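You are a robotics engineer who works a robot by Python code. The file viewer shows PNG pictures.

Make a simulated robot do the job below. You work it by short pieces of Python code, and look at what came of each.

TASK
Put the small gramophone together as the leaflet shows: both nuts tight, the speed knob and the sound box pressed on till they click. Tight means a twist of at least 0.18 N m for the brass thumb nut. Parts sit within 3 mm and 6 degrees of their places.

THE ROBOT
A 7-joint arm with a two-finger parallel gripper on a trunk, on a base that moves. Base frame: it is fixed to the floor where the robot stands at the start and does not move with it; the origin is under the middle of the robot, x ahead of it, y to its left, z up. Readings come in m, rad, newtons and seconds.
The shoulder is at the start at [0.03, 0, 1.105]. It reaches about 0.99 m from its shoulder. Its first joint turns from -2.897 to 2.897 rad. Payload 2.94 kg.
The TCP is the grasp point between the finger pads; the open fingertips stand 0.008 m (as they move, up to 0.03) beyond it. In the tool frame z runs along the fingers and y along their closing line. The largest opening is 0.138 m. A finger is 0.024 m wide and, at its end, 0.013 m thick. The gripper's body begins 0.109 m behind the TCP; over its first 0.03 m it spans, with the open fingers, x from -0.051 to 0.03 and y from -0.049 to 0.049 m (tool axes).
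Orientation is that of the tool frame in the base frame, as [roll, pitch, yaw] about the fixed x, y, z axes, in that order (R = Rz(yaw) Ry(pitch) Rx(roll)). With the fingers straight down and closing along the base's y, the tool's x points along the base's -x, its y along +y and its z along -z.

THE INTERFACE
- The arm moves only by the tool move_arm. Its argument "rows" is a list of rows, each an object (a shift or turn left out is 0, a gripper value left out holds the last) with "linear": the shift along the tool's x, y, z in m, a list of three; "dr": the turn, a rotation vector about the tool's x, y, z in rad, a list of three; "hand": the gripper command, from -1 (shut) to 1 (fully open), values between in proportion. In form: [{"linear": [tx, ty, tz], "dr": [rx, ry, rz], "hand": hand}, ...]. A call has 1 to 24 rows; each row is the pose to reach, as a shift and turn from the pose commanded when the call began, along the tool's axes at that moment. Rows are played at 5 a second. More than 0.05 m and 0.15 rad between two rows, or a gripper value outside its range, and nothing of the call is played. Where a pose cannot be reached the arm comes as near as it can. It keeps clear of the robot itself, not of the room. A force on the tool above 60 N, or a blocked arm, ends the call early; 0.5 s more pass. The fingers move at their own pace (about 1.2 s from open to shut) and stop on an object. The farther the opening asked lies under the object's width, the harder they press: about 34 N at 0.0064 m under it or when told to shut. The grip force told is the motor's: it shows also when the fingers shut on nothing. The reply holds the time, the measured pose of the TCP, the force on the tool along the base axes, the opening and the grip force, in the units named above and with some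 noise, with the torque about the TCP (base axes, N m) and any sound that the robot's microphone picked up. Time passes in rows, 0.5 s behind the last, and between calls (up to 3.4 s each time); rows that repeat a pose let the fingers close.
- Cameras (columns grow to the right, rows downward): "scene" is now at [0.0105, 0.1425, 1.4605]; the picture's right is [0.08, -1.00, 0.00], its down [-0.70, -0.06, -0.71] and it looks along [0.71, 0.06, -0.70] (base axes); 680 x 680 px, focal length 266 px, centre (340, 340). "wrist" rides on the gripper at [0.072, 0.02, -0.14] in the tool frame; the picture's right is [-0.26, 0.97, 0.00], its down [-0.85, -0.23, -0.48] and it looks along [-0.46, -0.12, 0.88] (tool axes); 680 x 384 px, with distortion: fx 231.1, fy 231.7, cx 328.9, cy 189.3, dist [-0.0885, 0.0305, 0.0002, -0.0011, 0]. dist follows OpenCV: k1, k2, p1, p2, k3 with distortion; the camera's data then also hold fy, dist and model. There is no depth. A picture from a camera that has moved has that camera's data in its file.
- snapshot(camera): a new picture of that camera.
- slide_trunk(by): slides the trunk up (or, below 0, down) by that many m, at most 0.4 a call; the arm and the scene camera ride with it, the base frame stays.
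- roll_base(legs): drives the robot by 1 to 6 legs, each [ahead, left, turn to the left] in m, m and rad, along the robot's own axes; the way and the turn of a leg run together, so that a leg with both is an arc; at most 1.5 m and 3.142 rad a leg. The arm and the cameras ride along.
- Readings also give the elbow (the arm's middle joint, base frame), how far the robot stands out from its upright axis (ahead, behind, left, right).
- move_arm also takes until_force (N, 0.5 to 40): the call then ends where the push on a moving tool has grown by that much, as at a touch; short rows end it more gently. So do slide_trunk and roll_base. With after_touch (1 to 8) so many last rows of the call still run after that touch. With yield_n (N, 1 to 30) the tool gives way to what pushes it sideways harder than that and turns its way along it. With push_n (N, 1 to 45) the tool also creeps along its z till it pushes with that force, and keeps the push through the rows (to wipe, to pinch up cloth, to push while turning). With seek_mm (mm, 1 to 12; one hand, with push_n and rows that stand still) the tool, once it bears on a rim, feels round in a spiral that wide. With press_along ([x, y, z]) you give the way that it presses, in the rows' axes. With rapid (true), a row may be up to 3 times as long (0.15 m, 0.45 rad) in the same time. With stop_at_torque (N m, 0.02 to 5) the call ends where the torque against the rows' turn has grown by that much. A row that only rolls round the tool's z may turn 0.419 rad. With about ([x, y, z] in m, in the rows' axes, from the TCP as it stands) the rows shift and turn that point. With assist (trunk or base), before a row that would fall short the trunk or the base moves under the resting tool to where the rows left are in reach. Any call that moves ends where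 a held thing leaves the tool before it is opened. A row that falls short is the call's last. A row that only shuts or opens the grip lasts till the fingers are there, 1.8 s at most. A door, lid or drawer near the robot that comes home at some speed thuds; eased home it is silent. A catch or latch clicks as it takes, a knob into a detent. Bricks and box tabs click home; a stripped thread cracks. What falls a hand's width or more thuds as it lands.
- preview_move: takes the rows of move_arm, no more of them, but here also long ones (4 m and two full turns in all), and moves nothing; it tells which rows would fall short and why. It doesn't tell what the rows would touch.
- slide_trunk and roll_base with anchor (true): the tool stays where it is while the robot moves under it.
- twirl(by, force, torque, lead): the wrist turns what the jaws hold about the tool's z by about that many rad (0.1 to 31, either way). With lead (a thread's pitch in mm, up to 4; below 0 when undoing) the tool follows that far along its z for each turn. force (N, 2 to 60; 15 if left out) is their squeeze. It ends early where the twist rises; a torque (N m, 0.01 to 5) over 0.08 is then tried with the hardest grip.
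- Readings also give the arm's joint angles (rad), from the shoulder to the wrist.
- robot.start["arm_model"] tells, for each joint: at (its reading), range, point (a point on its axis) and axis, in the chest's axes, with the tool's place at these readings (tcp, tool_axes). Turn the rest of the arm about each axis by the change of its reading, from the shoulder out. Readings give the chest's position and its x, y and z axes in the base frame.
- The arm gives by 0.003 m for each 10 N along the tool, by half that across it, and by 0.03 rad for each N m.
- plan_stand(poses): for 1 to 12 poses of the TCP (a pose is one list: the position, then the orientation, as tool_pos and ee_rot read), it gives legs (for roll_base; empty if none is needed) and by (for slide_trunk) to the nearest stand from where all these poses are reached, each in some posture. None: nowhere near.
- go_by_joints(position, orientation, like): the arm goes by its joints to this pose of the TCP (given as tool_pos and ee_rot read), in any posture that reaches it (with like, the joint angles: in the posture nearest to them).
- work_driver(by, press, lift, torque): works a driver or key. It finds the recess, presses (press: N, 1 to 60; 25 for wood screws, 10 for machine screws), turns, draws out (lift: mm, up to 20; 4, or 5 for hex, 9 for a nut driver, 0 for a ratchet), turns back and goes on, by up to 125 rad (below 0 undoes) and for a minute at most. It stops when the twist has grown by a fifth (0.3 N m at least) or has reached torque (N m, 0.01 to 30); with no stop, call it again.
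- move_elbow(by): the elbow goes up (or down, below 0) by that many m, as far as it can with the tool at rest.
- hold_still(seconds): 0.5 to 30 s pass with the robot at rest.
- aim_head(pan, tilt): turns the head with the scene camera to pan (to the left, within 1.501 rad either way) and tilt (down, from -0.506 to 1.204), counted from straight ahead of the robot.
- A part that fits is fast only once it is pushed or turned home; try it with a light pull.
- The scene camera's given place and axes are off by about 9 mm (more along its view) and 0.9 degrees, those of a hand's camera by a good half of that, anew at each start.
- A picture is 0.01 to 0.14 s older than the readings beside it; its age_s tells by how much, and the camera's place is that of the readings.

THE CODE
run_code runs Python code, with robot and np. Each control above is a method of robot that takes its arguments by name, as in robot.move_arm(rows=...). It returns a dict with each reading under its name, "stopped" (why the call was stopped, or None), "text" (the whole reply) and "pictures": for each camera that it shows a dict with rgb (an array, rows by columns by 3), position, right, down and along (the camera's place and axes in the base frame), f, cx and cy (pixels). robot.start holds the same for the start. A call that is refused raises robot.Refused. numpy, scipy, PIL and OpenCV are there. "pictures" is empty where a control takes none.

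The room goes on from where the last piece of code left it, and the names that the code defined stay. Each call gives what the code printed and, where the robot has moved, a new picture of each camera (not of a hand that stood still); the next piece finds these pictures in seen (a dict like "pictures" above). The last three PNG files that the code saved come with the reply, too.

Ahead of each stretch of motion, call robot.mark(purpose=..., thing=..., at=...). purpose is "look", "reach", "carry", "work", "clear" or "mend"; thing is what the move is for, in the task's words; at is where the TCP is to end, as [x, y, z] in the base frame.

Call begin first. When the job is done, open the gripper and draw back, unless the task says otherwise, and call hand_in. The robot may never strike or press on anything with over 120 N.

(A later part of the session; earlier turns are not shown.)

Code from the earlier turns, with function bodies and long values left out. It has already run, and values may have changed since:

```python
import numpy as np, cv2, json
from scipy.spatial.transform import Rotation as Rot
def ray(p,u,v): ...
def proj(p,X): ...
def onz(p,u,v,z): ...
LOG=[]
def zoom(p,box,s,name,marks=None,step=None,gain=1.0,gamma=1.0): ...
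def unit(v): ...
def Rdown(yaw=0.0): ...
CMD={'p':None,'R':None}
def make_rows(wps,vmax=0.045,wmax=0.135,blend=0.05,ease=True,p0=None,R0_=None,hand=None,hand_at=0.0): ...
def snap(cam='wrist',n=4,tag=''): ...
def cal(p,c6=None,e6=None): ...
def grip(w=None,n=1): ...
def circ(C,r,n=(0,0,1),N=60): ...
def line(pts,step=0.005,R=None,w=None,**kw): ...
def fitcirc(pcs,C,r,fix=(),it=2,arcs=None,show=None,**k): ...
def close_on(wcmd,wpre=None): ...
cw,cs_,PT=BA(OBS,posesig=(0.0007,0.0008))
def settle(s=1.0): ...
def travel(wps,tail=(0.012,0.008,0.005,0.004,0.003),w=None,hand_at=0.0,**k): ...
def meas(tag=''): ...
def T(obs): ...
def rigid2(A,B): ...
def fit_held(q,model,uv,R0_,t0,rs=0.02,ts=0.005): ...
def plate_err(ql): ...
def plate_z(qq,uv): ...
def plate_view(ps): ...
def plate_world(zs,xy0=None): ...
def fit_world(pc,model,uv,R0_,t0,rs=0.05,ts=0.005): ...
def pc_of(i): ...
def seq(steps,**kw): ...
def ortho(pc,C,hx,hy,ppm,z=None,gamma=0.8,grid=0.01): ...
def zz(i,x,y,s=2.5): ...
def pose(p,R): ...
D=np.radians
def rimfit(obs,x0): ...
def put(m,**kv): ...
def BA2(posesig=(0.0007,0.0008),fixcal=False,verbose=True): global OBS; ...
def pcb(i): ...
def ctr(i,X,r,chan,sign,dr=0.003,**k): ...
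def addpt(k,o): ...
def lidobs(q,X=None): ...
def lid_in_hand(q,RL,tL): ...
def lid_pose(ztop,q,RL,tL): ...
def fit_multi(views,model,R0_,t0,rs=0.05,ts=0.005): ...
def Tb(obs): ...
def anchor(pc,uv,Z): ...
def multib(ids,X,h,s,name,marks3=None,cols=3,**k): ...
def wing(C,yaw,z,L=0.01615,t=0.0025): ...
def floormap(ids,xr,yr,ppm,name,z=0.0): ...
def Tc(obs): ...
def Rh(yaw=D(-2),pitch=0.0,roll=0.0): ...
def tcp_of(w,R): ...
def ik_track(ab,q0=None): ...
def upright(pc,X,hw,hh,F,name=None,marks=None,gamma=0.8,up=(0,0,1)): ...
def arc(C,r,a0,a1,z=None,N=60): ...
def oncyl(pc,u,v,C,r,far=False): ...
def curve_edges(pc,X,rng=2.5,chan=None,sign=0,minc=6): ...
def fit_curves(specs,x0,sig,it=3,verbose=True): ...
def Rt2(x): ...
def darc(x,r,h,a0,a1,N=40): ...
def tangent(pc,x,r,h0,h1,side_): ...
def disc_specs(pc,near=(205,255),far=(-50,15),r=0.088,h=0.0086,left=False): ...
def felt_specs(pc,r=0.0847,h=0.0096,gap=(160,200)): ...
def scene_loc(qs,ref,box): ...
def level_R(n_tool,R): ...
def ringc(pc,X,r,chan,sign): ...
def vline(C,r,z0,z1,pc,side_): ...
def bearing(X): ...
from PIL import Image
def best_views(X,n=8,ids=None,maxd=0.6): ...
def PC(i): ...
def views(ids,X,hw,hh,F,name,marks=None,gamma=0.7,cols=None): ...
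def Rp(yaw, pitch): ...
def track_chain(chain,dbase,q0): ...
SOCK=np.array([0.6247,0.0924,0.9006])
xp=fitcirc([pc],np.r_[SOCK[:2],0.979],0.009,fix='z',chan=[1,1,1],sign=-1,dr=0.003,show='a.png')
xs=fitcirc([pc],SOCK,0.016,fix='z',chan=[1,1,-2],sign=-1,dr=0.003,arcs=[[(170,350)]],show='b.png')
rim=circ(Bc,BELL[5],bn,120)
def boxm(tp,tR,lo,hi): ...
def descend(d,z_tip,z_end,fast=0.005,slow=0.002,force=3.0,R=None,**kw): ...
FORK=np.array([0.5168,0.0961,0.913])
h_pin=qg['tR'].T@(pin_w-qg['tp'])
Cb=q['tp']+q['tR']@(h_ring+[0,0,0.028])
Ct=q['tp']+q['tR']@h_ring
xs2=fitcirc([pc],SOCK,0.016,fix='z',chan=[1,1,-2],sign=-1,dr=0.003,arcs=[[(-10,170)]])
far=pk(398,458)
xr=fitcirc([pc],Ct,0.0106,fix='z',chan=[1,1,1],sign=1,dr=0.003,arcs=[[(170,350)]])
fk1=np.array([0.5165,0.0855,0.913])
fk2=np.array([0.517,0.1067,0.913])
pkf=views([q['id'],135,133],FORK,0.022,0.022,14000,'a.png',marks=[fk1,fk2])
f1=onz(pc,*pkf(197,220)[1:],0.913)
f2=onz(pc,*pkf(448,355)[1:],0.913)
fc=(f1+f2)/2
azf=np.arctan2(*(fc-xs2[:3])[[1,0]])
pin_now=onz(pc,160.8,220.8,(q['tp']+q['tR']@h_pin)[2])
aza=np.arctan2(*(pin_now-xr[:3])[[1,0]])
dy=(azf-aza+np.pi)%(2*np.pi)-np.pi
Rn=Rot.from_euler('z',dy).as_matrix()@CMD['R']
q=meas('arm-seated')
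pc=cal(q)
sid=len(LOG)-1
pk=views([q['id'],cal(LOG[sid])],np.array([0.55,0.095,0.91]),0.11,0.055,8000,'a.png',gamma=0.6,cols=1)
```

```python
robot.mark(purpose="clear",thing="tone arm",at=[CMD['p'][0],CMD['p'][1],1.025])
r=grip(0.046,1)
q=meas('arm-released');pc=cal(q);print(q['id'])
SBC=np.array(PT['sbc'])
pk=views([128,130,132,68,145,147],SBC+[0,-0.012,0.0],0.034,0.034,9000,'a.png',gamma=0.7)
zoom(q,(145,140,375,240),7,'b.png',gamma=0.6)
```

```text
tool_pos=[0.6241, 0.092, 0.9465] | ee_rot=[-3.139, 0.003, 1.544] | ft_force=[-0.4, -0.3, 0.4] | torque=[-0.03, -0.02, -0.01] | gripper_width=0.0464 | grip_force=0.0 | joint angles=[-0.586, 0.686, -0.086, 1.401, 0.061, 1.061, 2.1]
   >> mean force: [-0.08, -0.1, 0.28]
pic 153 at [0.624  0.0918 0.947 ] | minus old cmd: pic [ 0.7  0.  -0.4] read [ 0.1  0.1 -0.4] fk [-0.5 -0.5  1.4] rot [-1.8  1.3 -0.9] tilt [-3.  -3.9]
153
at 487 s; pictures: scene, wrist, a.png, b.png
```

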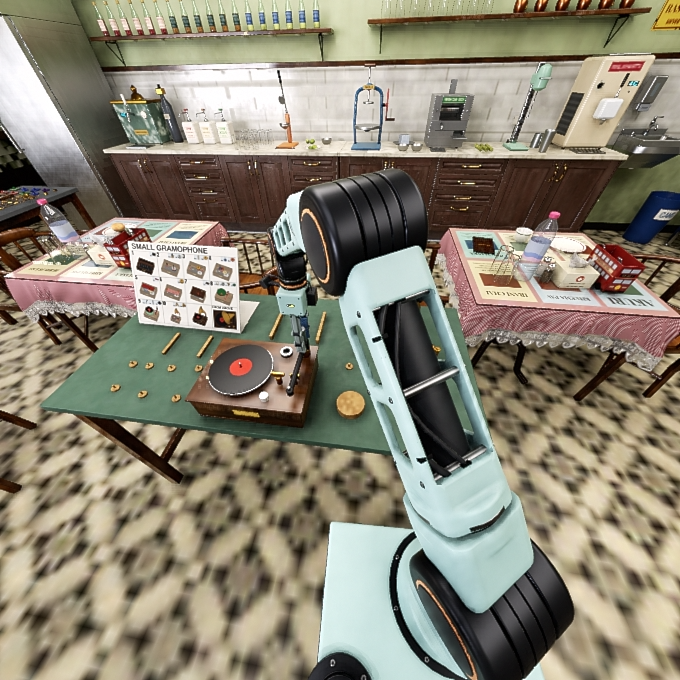

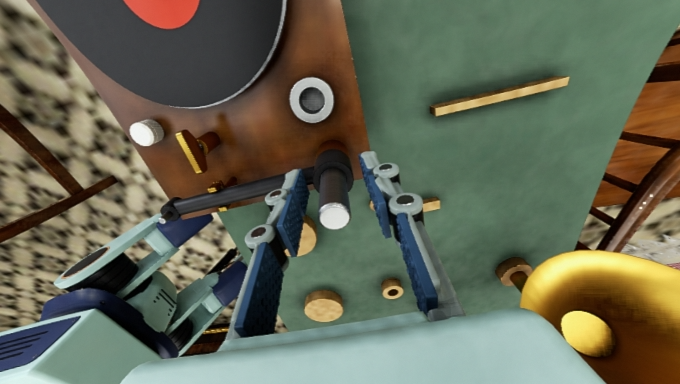

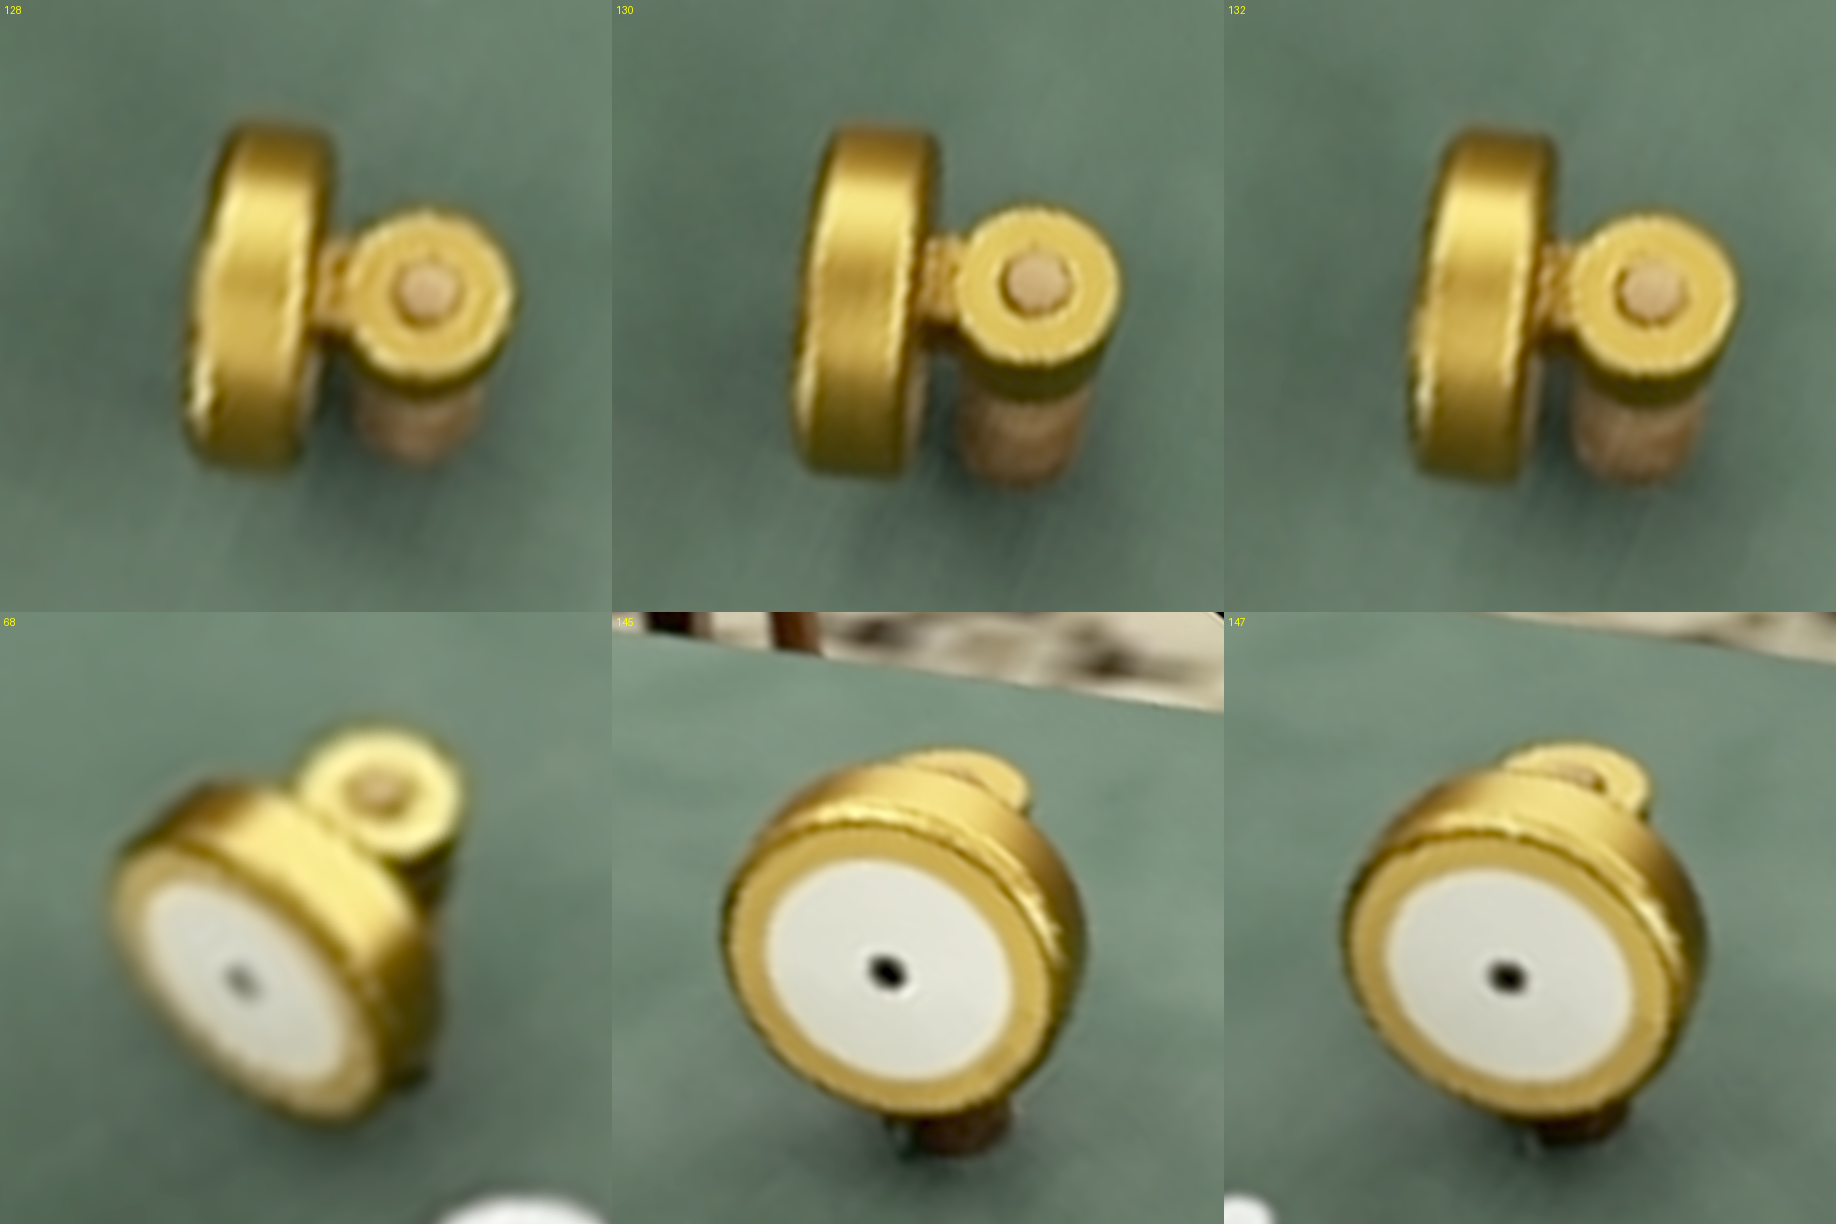

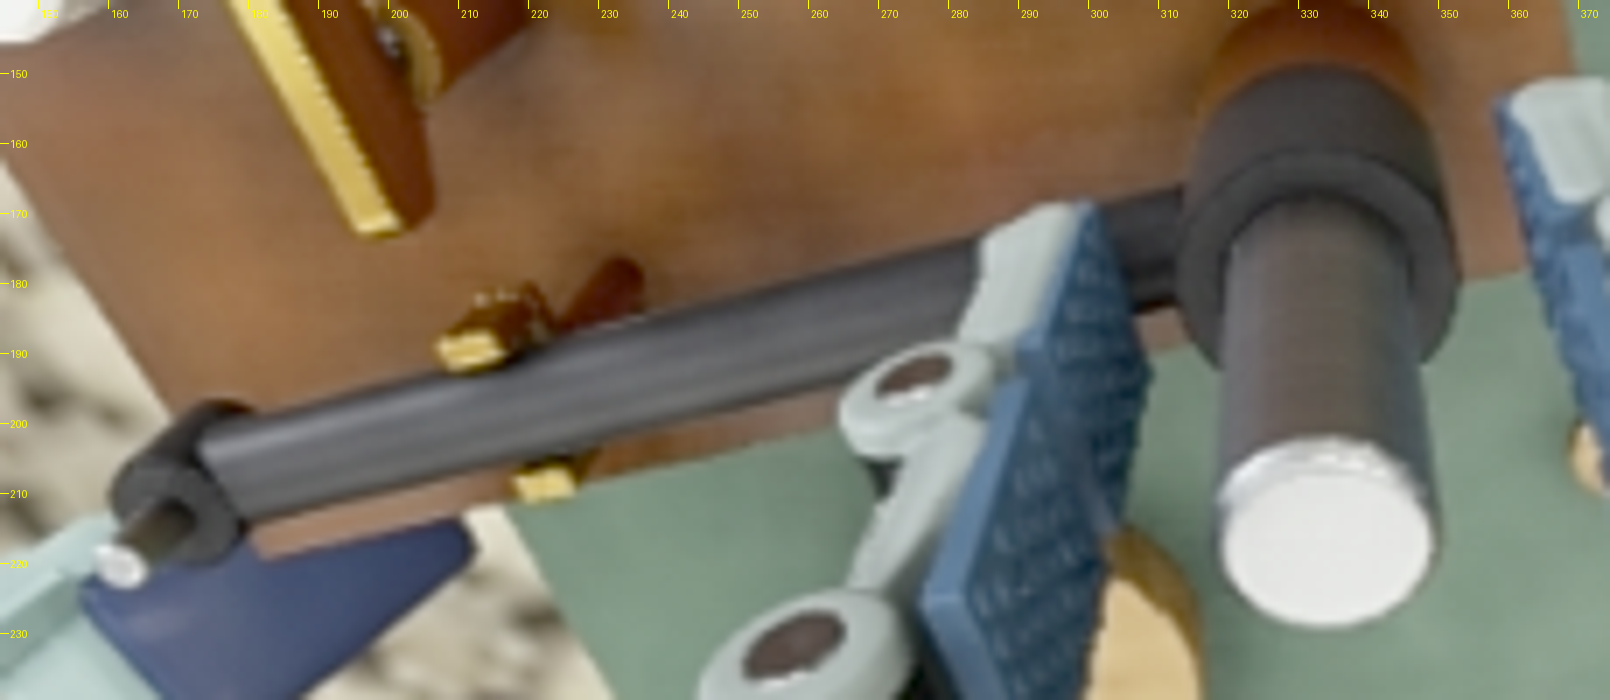

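```python
def tri2(obs):
    A=np.zeros((3,3));b_=np.zeros(3)
    for i,u,v in obs:
        p=PC(i);d_=unit(ray(p,u,v)) if np.ndim(ray(p,u,v))==1 else unit(ray(p,u,v)[1]);M=np.eye(3)-np.outer(d_,d_);A+=M;b_+=M@p['position']
    X=np.linalg.solve(A,b_);print(X,[np.round(proj(PC(i),X)[0]-[u,v],1).tolist() for i,u,v in obs]);return X
print(ray(PC(128),100,100))
SLT=tri2([pk(430,293),pk(1037,285),pk(1653,294),pk(380,793)])
SFC=tri2([pk(240,982),pk(887,972),pk(1507,977)]+[(i,*proj(PC(i),SBC)[0]) for i in (70,74)])
print(np.degrees(np.arctan2(*(SFC-SLT)[[1,0]])),np.linalg.norm((SFC-SLT)[:2]))
def sbmodel(T0,az,zc=-0.006,face=0.0245,th=0.012,rd=0.019,hs=0.014):
    n=np.array([np.cos(az),np.sin(az),0]);c_=T0+[0,0,zc]
    return [circ(T0,0.009),circ(T0,0.0035),circ(T0-[0,0,hs],0.009),circ(c_+n*face,rd,n),circ(c_+n*(face-th),rd,n),circ(c_+n*face,0.014,n)]
pk_=views([128,130,132,68,145,70],SBC+[0,-0.012,0.0],0.034,0.034,9000,'a.png',gamma=0.7,marks=sbmodel(SLT,D(87),SFC[2]-SLT[2],np.linalg.norm((SFC-SLT)[:2])))
```

```text
(array([ 0.6342, -0.315 ,  1.1263]), array([ 0.6929, -0.1279, -0.7096]))
[ 0.7246 -0.3199  0.8255] [[0.4, 0.1], [-0.2, -0.5], [-0.4, 0.3], [0.1, -0.0]]
[ 0.7251 -0.2949  0.8165] [[-0.1, -0.2], [-0.3, -0.3], [0.5, 0.3], [-0.2, 0.1], [0.1, 0.1]]
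88.80865021634817 0.02499508971139061
at 487 s; pictures: a.png
```

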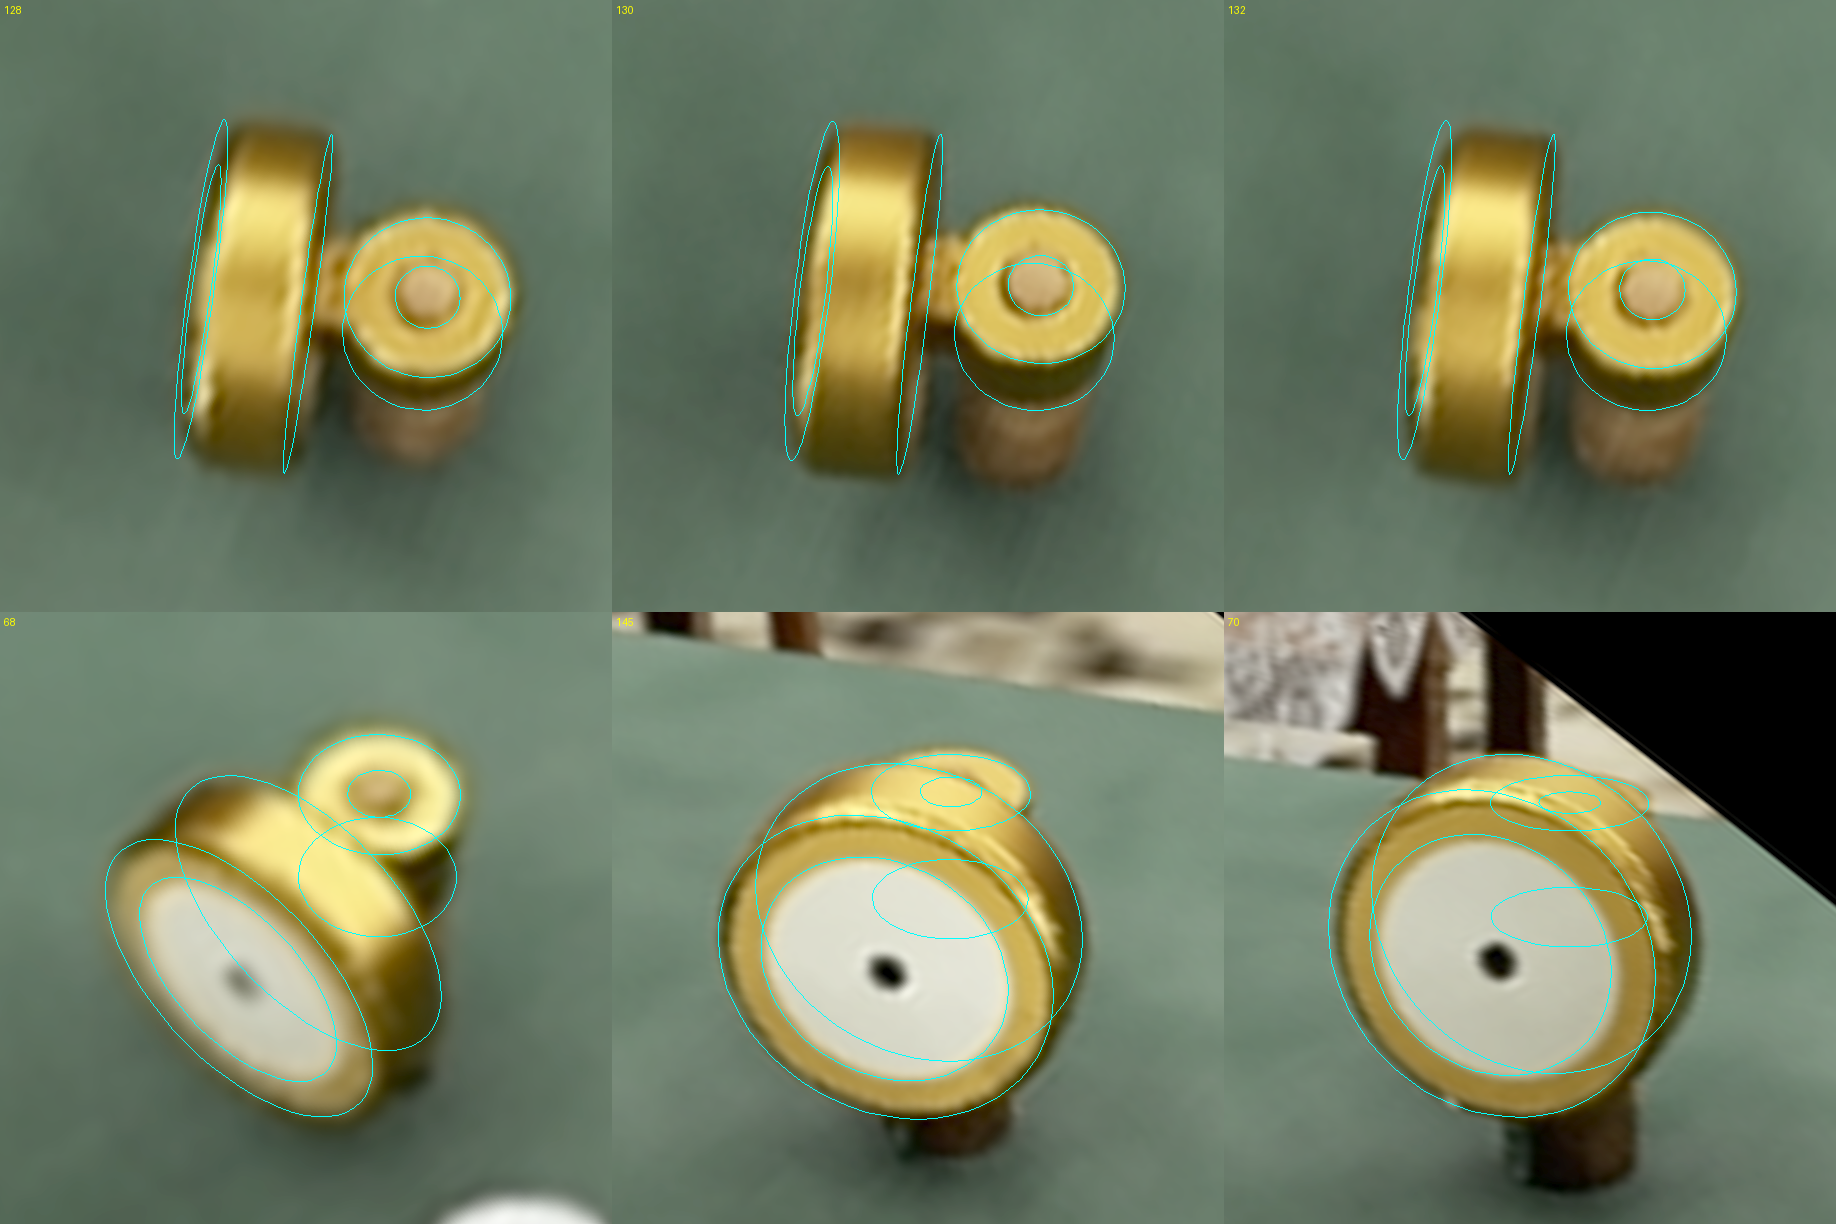

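```python
azs=D(88.0);ns=np.array([np.cos(azs),np.sin(azs),0])
gc=SLT+ns*0.0075
p0=CMD['p'].copy();Rsb=Rdown(azs-np.pi/2)
robot.mark(purpose="reach",thing="sound box",at=[gc[0],gc[1],0.8435])
e=np.r_[gc[:2],0.880]
wps=[(p0+[0,0,0.085],CMD['R'],0.008),(np.array([0.655,-0.10,1.03]),Rdown(D(-50)),0.06),(np.array([0.70,-0.28,0.975]),Rdown(D(-10)),0.04),(np.r_[e[:2],0.925],Rsb,0.02),(e,Rsb)]
rows,ab=make_rows(wps,vmax=0.049,wmax=0.148);print(len(rows),robot.preview_move(rows=rows)['text'])
for p_,R_ in ab:
    L_=(rim-p_)@R_;m_=L_[:,2]<0.04;i_=np.hypot(L_[m_,0],L_[m_,1]).argmin() if m_.any() else None
    print(p_,L_[m_][i_] if i_ is not None else None)
```

```text
16 every row is in reach
[0.624  0.0918 0.9657] [-0.2259  0.175   0.0394]
[0.624  0.0918 1.003 ] [-0.2481  0.164   0.037 ]
[0.6265 0.0764 1.0319] [-0.256   0.1534  0.0367]
[0.6326 0.039  1.0315] [-0.2371  0.1164  0.0363]
[0.6386 0.0016 1.0311] [-0.2115  0.0868  0.0398]
[ 0.6446 -0.0358  1.0307] [-0.1853  0.0673  0.0393]
[ 0.651  -0.0729  1.0291] [-0.1587  0.0562  0.0377]
[ 0.6583 -0.1097  1.0241] [-0.1305  0.053   0.0368]
[ 0.6667 -0.1466  1.0157] [-0.1025  0.0589  0.0367]
[ 0.6757 -0.1829  1.0047] [-0.0799  0.0731  0.0341]
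[ 0.6848 -0.2192  0.9936] [-0.0709  0.086   0.0104]
[ 0.694  -0.2549  0.9821] [-0.0674  0.1041 -0.0093]
[ 0.7059 -0.2859  0.9625] [-0.0701  0.1192 -0.0408]
[ 0.7224 -0.3092  0.9261] [-0.0695  0.1311 -0.0847]
[ 0.7249 -0.3124  0.8955] [-0.0676  0.1338 -0.1153]
[ 0.7249 -0.3124  0.88  ] [-0.0676  0.1338 -0.1308]
at 487 s; pictures: scene, wrist
```

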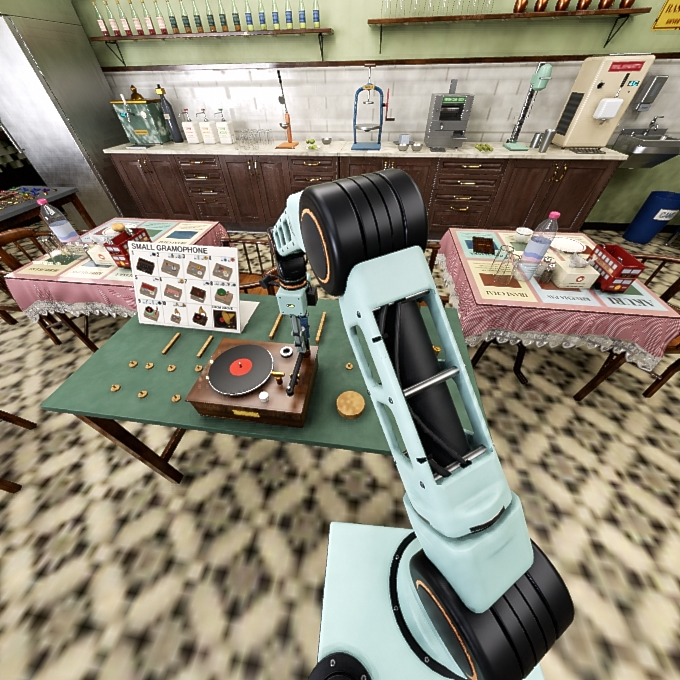

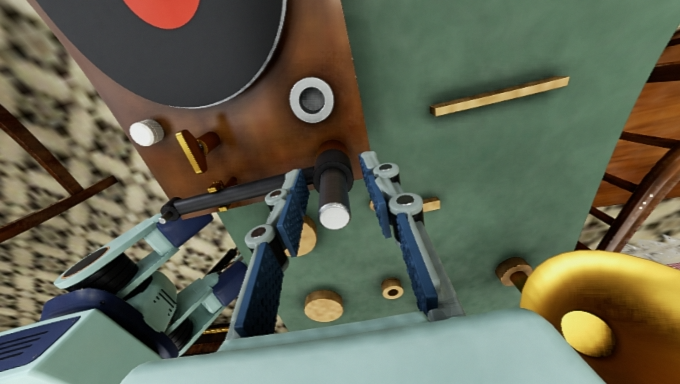

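```python
r=travel(wps,tail=(0.008,0.005,0.003),vmax=0.046)
q=meas('sb-hover');pc=cal(q);print(q['id'])
s_=snap('scene',6,'sb-hover');sid=len(LOG)-1
xs=fitcirc([pc],SLT,0.009,fix='z',chan=[1,1,-2],sign=-1,dr=0.002,arcs=[[(150,390)]])
pk=views([q['id']],SBC+[0,-0.012,0.0],0.034,0.034,14000,'a.png',gamma=0.7,marks=sbmodel(xs[:3],azs,-0.009,0.024,hs=0.012))
Image.fromarray(q['rgb']).resize((1700,960),Image.LANCZOS).save('b.png')
print(q['tR'].T@(xs[:3]-q['tp']))
```

```text
tool_pos=[0.7242, -0.3112, 0.8787] | ee_rot=[-3.141, -0.004, 3.1] | ft_force=[-0.5, 0.8, 0.0] | torque=[-0.01, 0.0, 0.02] | gripper_width=0.0461 | grip_force=0.0 | joint angles=[0.241, 0.846, 0.082, 1.316, -0.073, 0.986, -0.093]
pic 154 at [ 0.7244 -0.3118  0.8798] | minus old cmd: pic [ 0.7  1.1 -0.3] read [-0.7  1.2 -1.3] fk [-2.4  0.5  0.8] rot [ 2.   4.2 -5.1] tilt [-4.2  2. ]
154
circle [ 0.7252 -0.3201  0.8255  0.0091] n [80] mad mm 0.03
[-0.0014 -0.0083  0.0543]
at 491 s; pictures: scene, wrist, a.png, b.png
```

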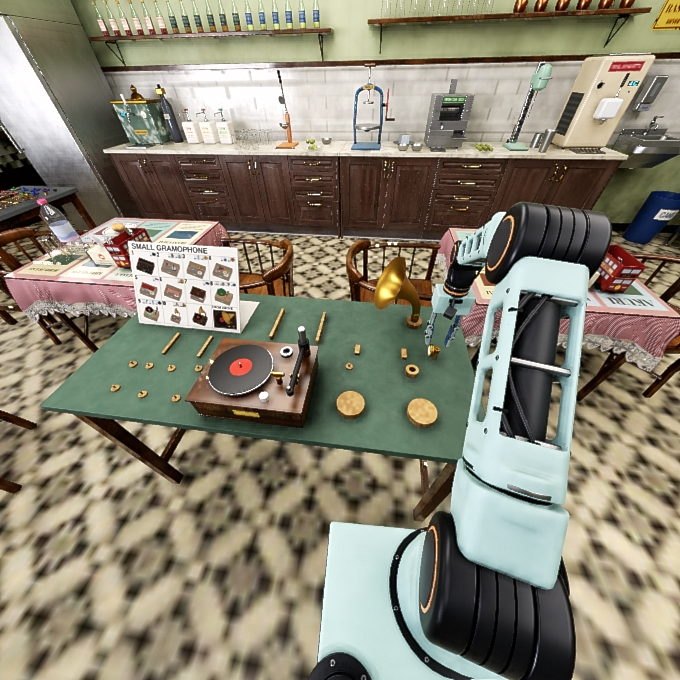

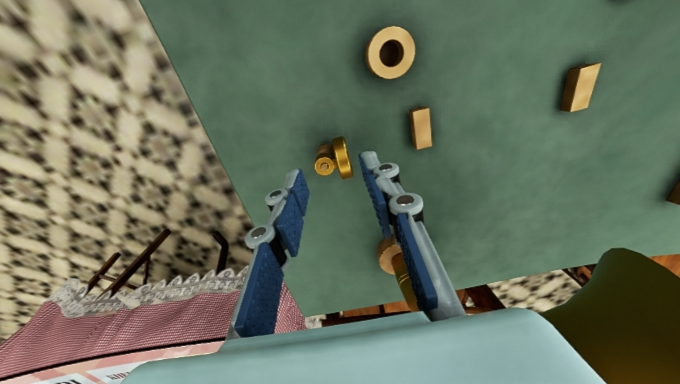

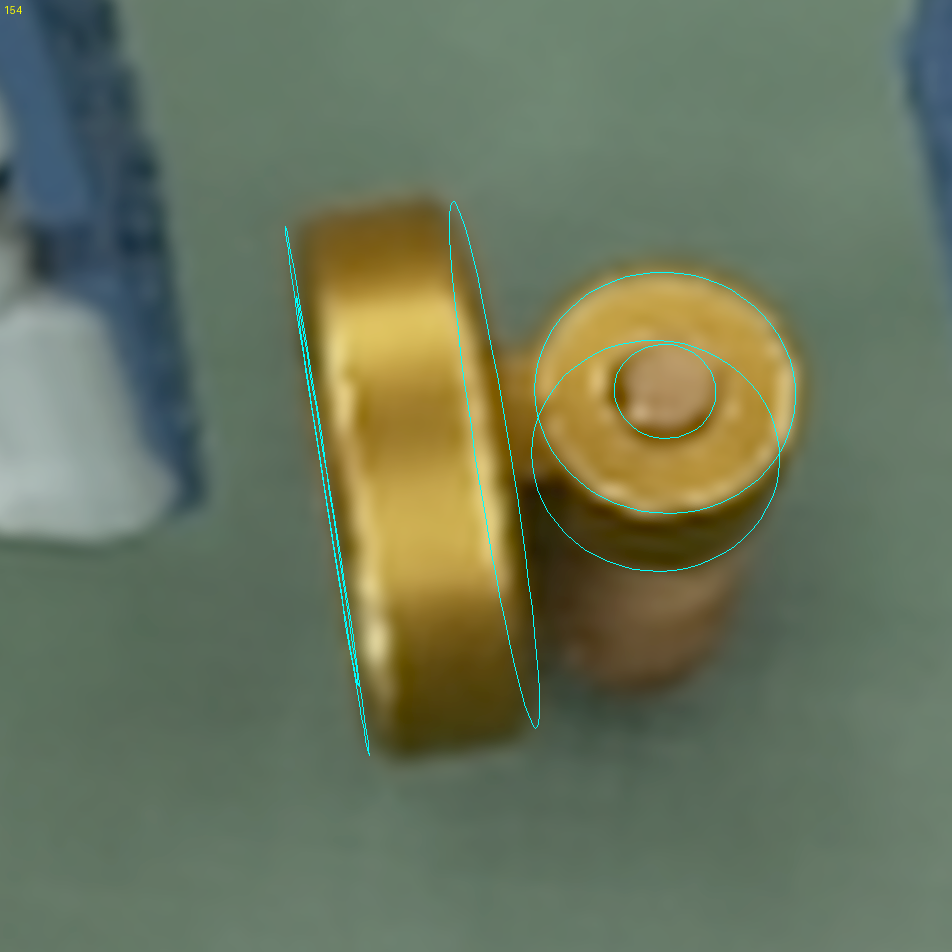

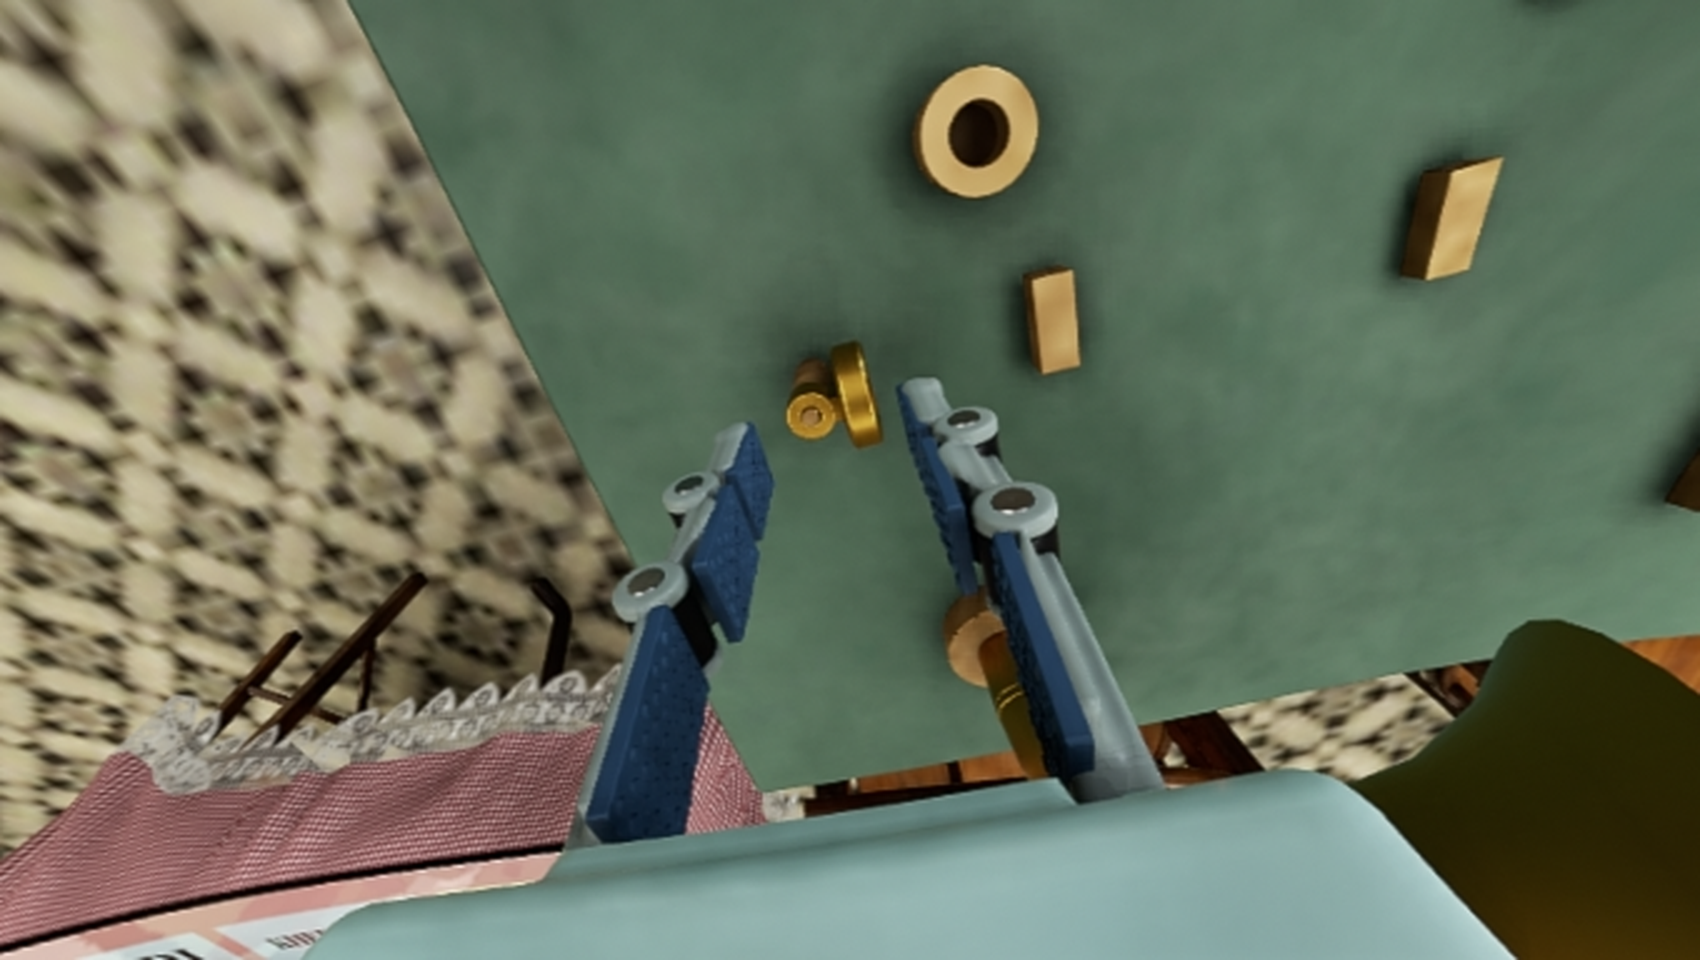

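```python
d=(xs[:3]+ns*0.0075-q['tp'])[:2];print(d)
r=descend(d,z_tip=0.83,z_end=0.8435,fast=0.009,slow=0.003,force=4)
q=meas('sb-around');pc=cal(q);print(q['id'])
xs1=fitcirc([pc],xs[:3],0.009,fix='z',chan=[1,1,-2],sign=-1,dr=0.002,arcs=[[(150,390)]])
h_=q['tR'].T@(xs1[:3]-q['tp']);print(h_)
if abs(h_[1]+0.0075)<0.0015 and not r['stopped']:
    r=close_on(0.0268,0.039)
    qg=meas('sb-grip');pcg=cal(qg);print(qg['id'])
    xs2=fitcirc([pcg],xs1[:3],0.009,fix='z',chan=[1,1,-2],sign=-1,dr=0.002,arcs=[[(150,390)]])
    h_sb=qg['tR'].T@(xs2[:3]-qg['tp']);print(h_sb)
    pk=views([q['id'],qg['id']],SBC+[0,-0.012,0.0],0.034,0.034,13000,'a.png',gamma=0.7,marks=sbmodel(xs2[:3],azs,-0.009,0.024,hs=0.012))
```

```text
[ 0.0011 -0.0007]
tool_pos=[0.724, -0.3114, 0.8429] | ee_rot=[-3.141, -0.004, 3.1] | ft_force=[0.5, 0.1, -0.1] | torque=[0.02, -0.01, 0.03] | gripper_width=0.0461 | grip_force=0.0 | joint angles=[0.239, 0.904, 0.077, 1.319, -0.075, 0.925, -0.093]
pic 156 at [ 0.7246 -0.3122  0.8438] | minus old cmd: pic [-0.4  0.5  0.7] read [-1.5  1.2 -0.6] fk [-2.  -0.2  1.4] rot [-0.   1.8 -4.6] tilt [-3.1  0.6]
156
circle [ 0.7243 -0.3196  0.8255  0.0091] n [80] mad mm 0.05
[-0.0001 -0.0073  0.0183]
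tool_pos=[0.724, -0.3114, 0.8428] | ee_rot=[-3.14, -0.003, 3.102] | ft_force=[0.3, -0.4, 0.2] | torque=[-0.03, -0.02, -0.01] | gripper_width=0.0332 | grip_force=26.2 | joint angles=[0.239, 0.904, 0.077, 1.319, -0.077, 0.925, -0.093]
   >> mean force: [-0.14, -0.18, 0.13]
pic 157 at [ 0.7243 -0.3122  0.8439] | minus old cmd: pic [0.4 0.1 0.1] read [-0.6  0.8 -1. ] fk [-1.3 -1.   1.1] rot [-0.   1.4 -2.5] tilt [-3.2  0.6]
157
circle [ 0.7241 -0.3196  0.8255  0.0091] n [80] mad mm 0.06
[-0.0001 -0.0074  0.0183]
at 494 s; pictures: scene, wrist, a.png
```

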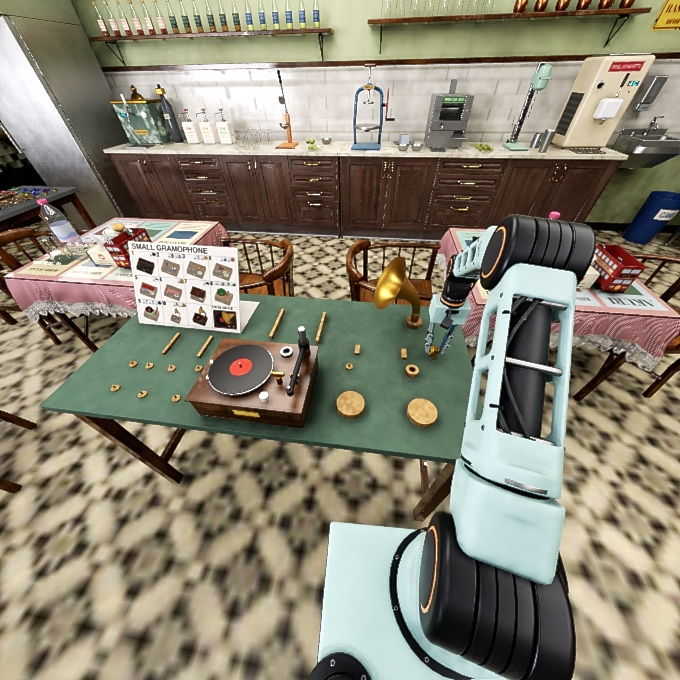

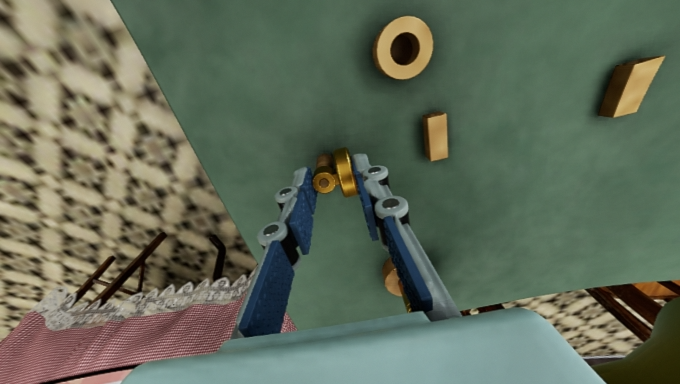

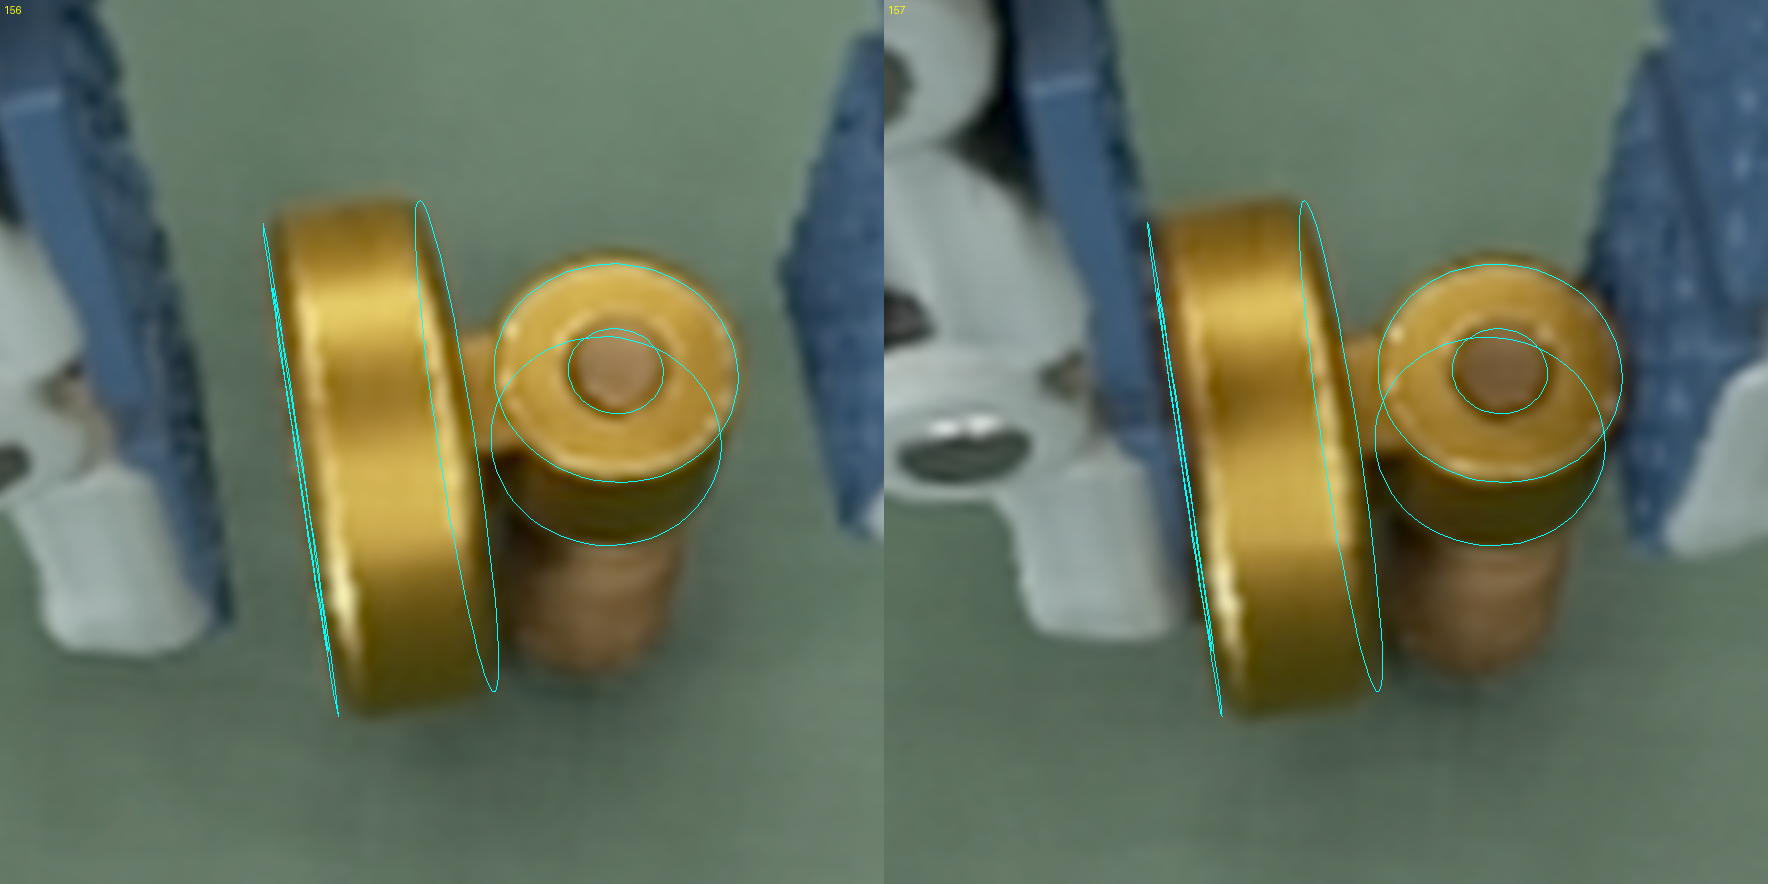

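```python
PIN=onz(cal(LOG[153]),161.7,220.3,0.9282);print(PIN)
az_arm=np.arctan2(*(PIN-SOCK)[[1,0]]);print(np.degrees(az_arm),np.linalg.norm((PIN-SOCK)[:2]))
Rsb2=Rdown(D(-2.0))
e=np.r_[(PIN-Rsb2@h_sb)[:2],0.993]
robot.mark(purpose="carry",thing="sound box",at=[e[0],e[1],0.947])
r=line([[0,0,0.018]],step=0.006,until_force=8)
assert not r['stopped']
p0=CMD['p'].copy()
wps=[(p0+[-0.01,0.005,0.07],Rsb2,0.04),(np.array([0.56,-0.11,1.015]),Rsb2,0.08),(np.r_[e[:2],1.022],Rsb2,0.015),(e,Rsb2)]
rows,ab=make_rows(wps,vmax=0.045);print(len(rows),robot.preview_move(rows=rows)['text'])
r=travel(wps,tail=(0.005,0.004,0.003),vmax=0.045)
q=meas('sb-over-pin');pc=cal(q);print(q['id'])
s_=snap('scene',6,'sb-over-pin');sid=len(LOG)-1
St=q['tp']+q['tR']@h_sb
pk=views([q['id']],PIN+[0,0.005,0.018],0.034,0.04,14000,'a.png',gamma=0.6,marks=sbmodel(St,azs,-0.009,0.024,hs=0.012)+[PIN,circ(PIN-[0,0,0.012],0.0085)])
Image.fromarray(q['rgb']).resize((1700,960),Image.LANCZOS).save('b.png')
```

```text
[0.4658 0.0967 0.9282]
178.44879940688807 0.1589680187444425
tool_pos=[0.7249, -0.3116, 0.8615] | ee_rot=[-3.14, -0.003, 3.102] | ft_force=[0.0, -0.8, -0.4] | torque=[0.0, 0.03, -0.01] | gripper_width=0.0332 | grip_force=26.5 | joint angles=[0.239, 0.874, 0.079, 1.316, -0.073, 0.956, -0.094]
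15 every row is in reach
tool_pos=[0.4656, 0.103, 0.9932] | ee_rot=[3.141, 0.005, 3.109] | ft_force=[-0.7, 0.1, -1.2] | torque=[-0.05, -0.02, 0.01] | gripper_width=0.0332 | grip_force=26.4 | joint angles=[-0.469, 0.332, 0.316, 1.859, -0.127, 0.965, 0.887]
pic 158 at [0.466  0.1029 0.9928] | minus old cmd: pic [ 1.2 -2.4 -1.3] read [-0.3 -1.1  0.2] fk [-0.8 -2.2  0.3] rot [ 1.2 -6.   2.3] tilt [6.  1.2]
158
at 500 s; pictures: scene, wrist, a.png, b.png
```

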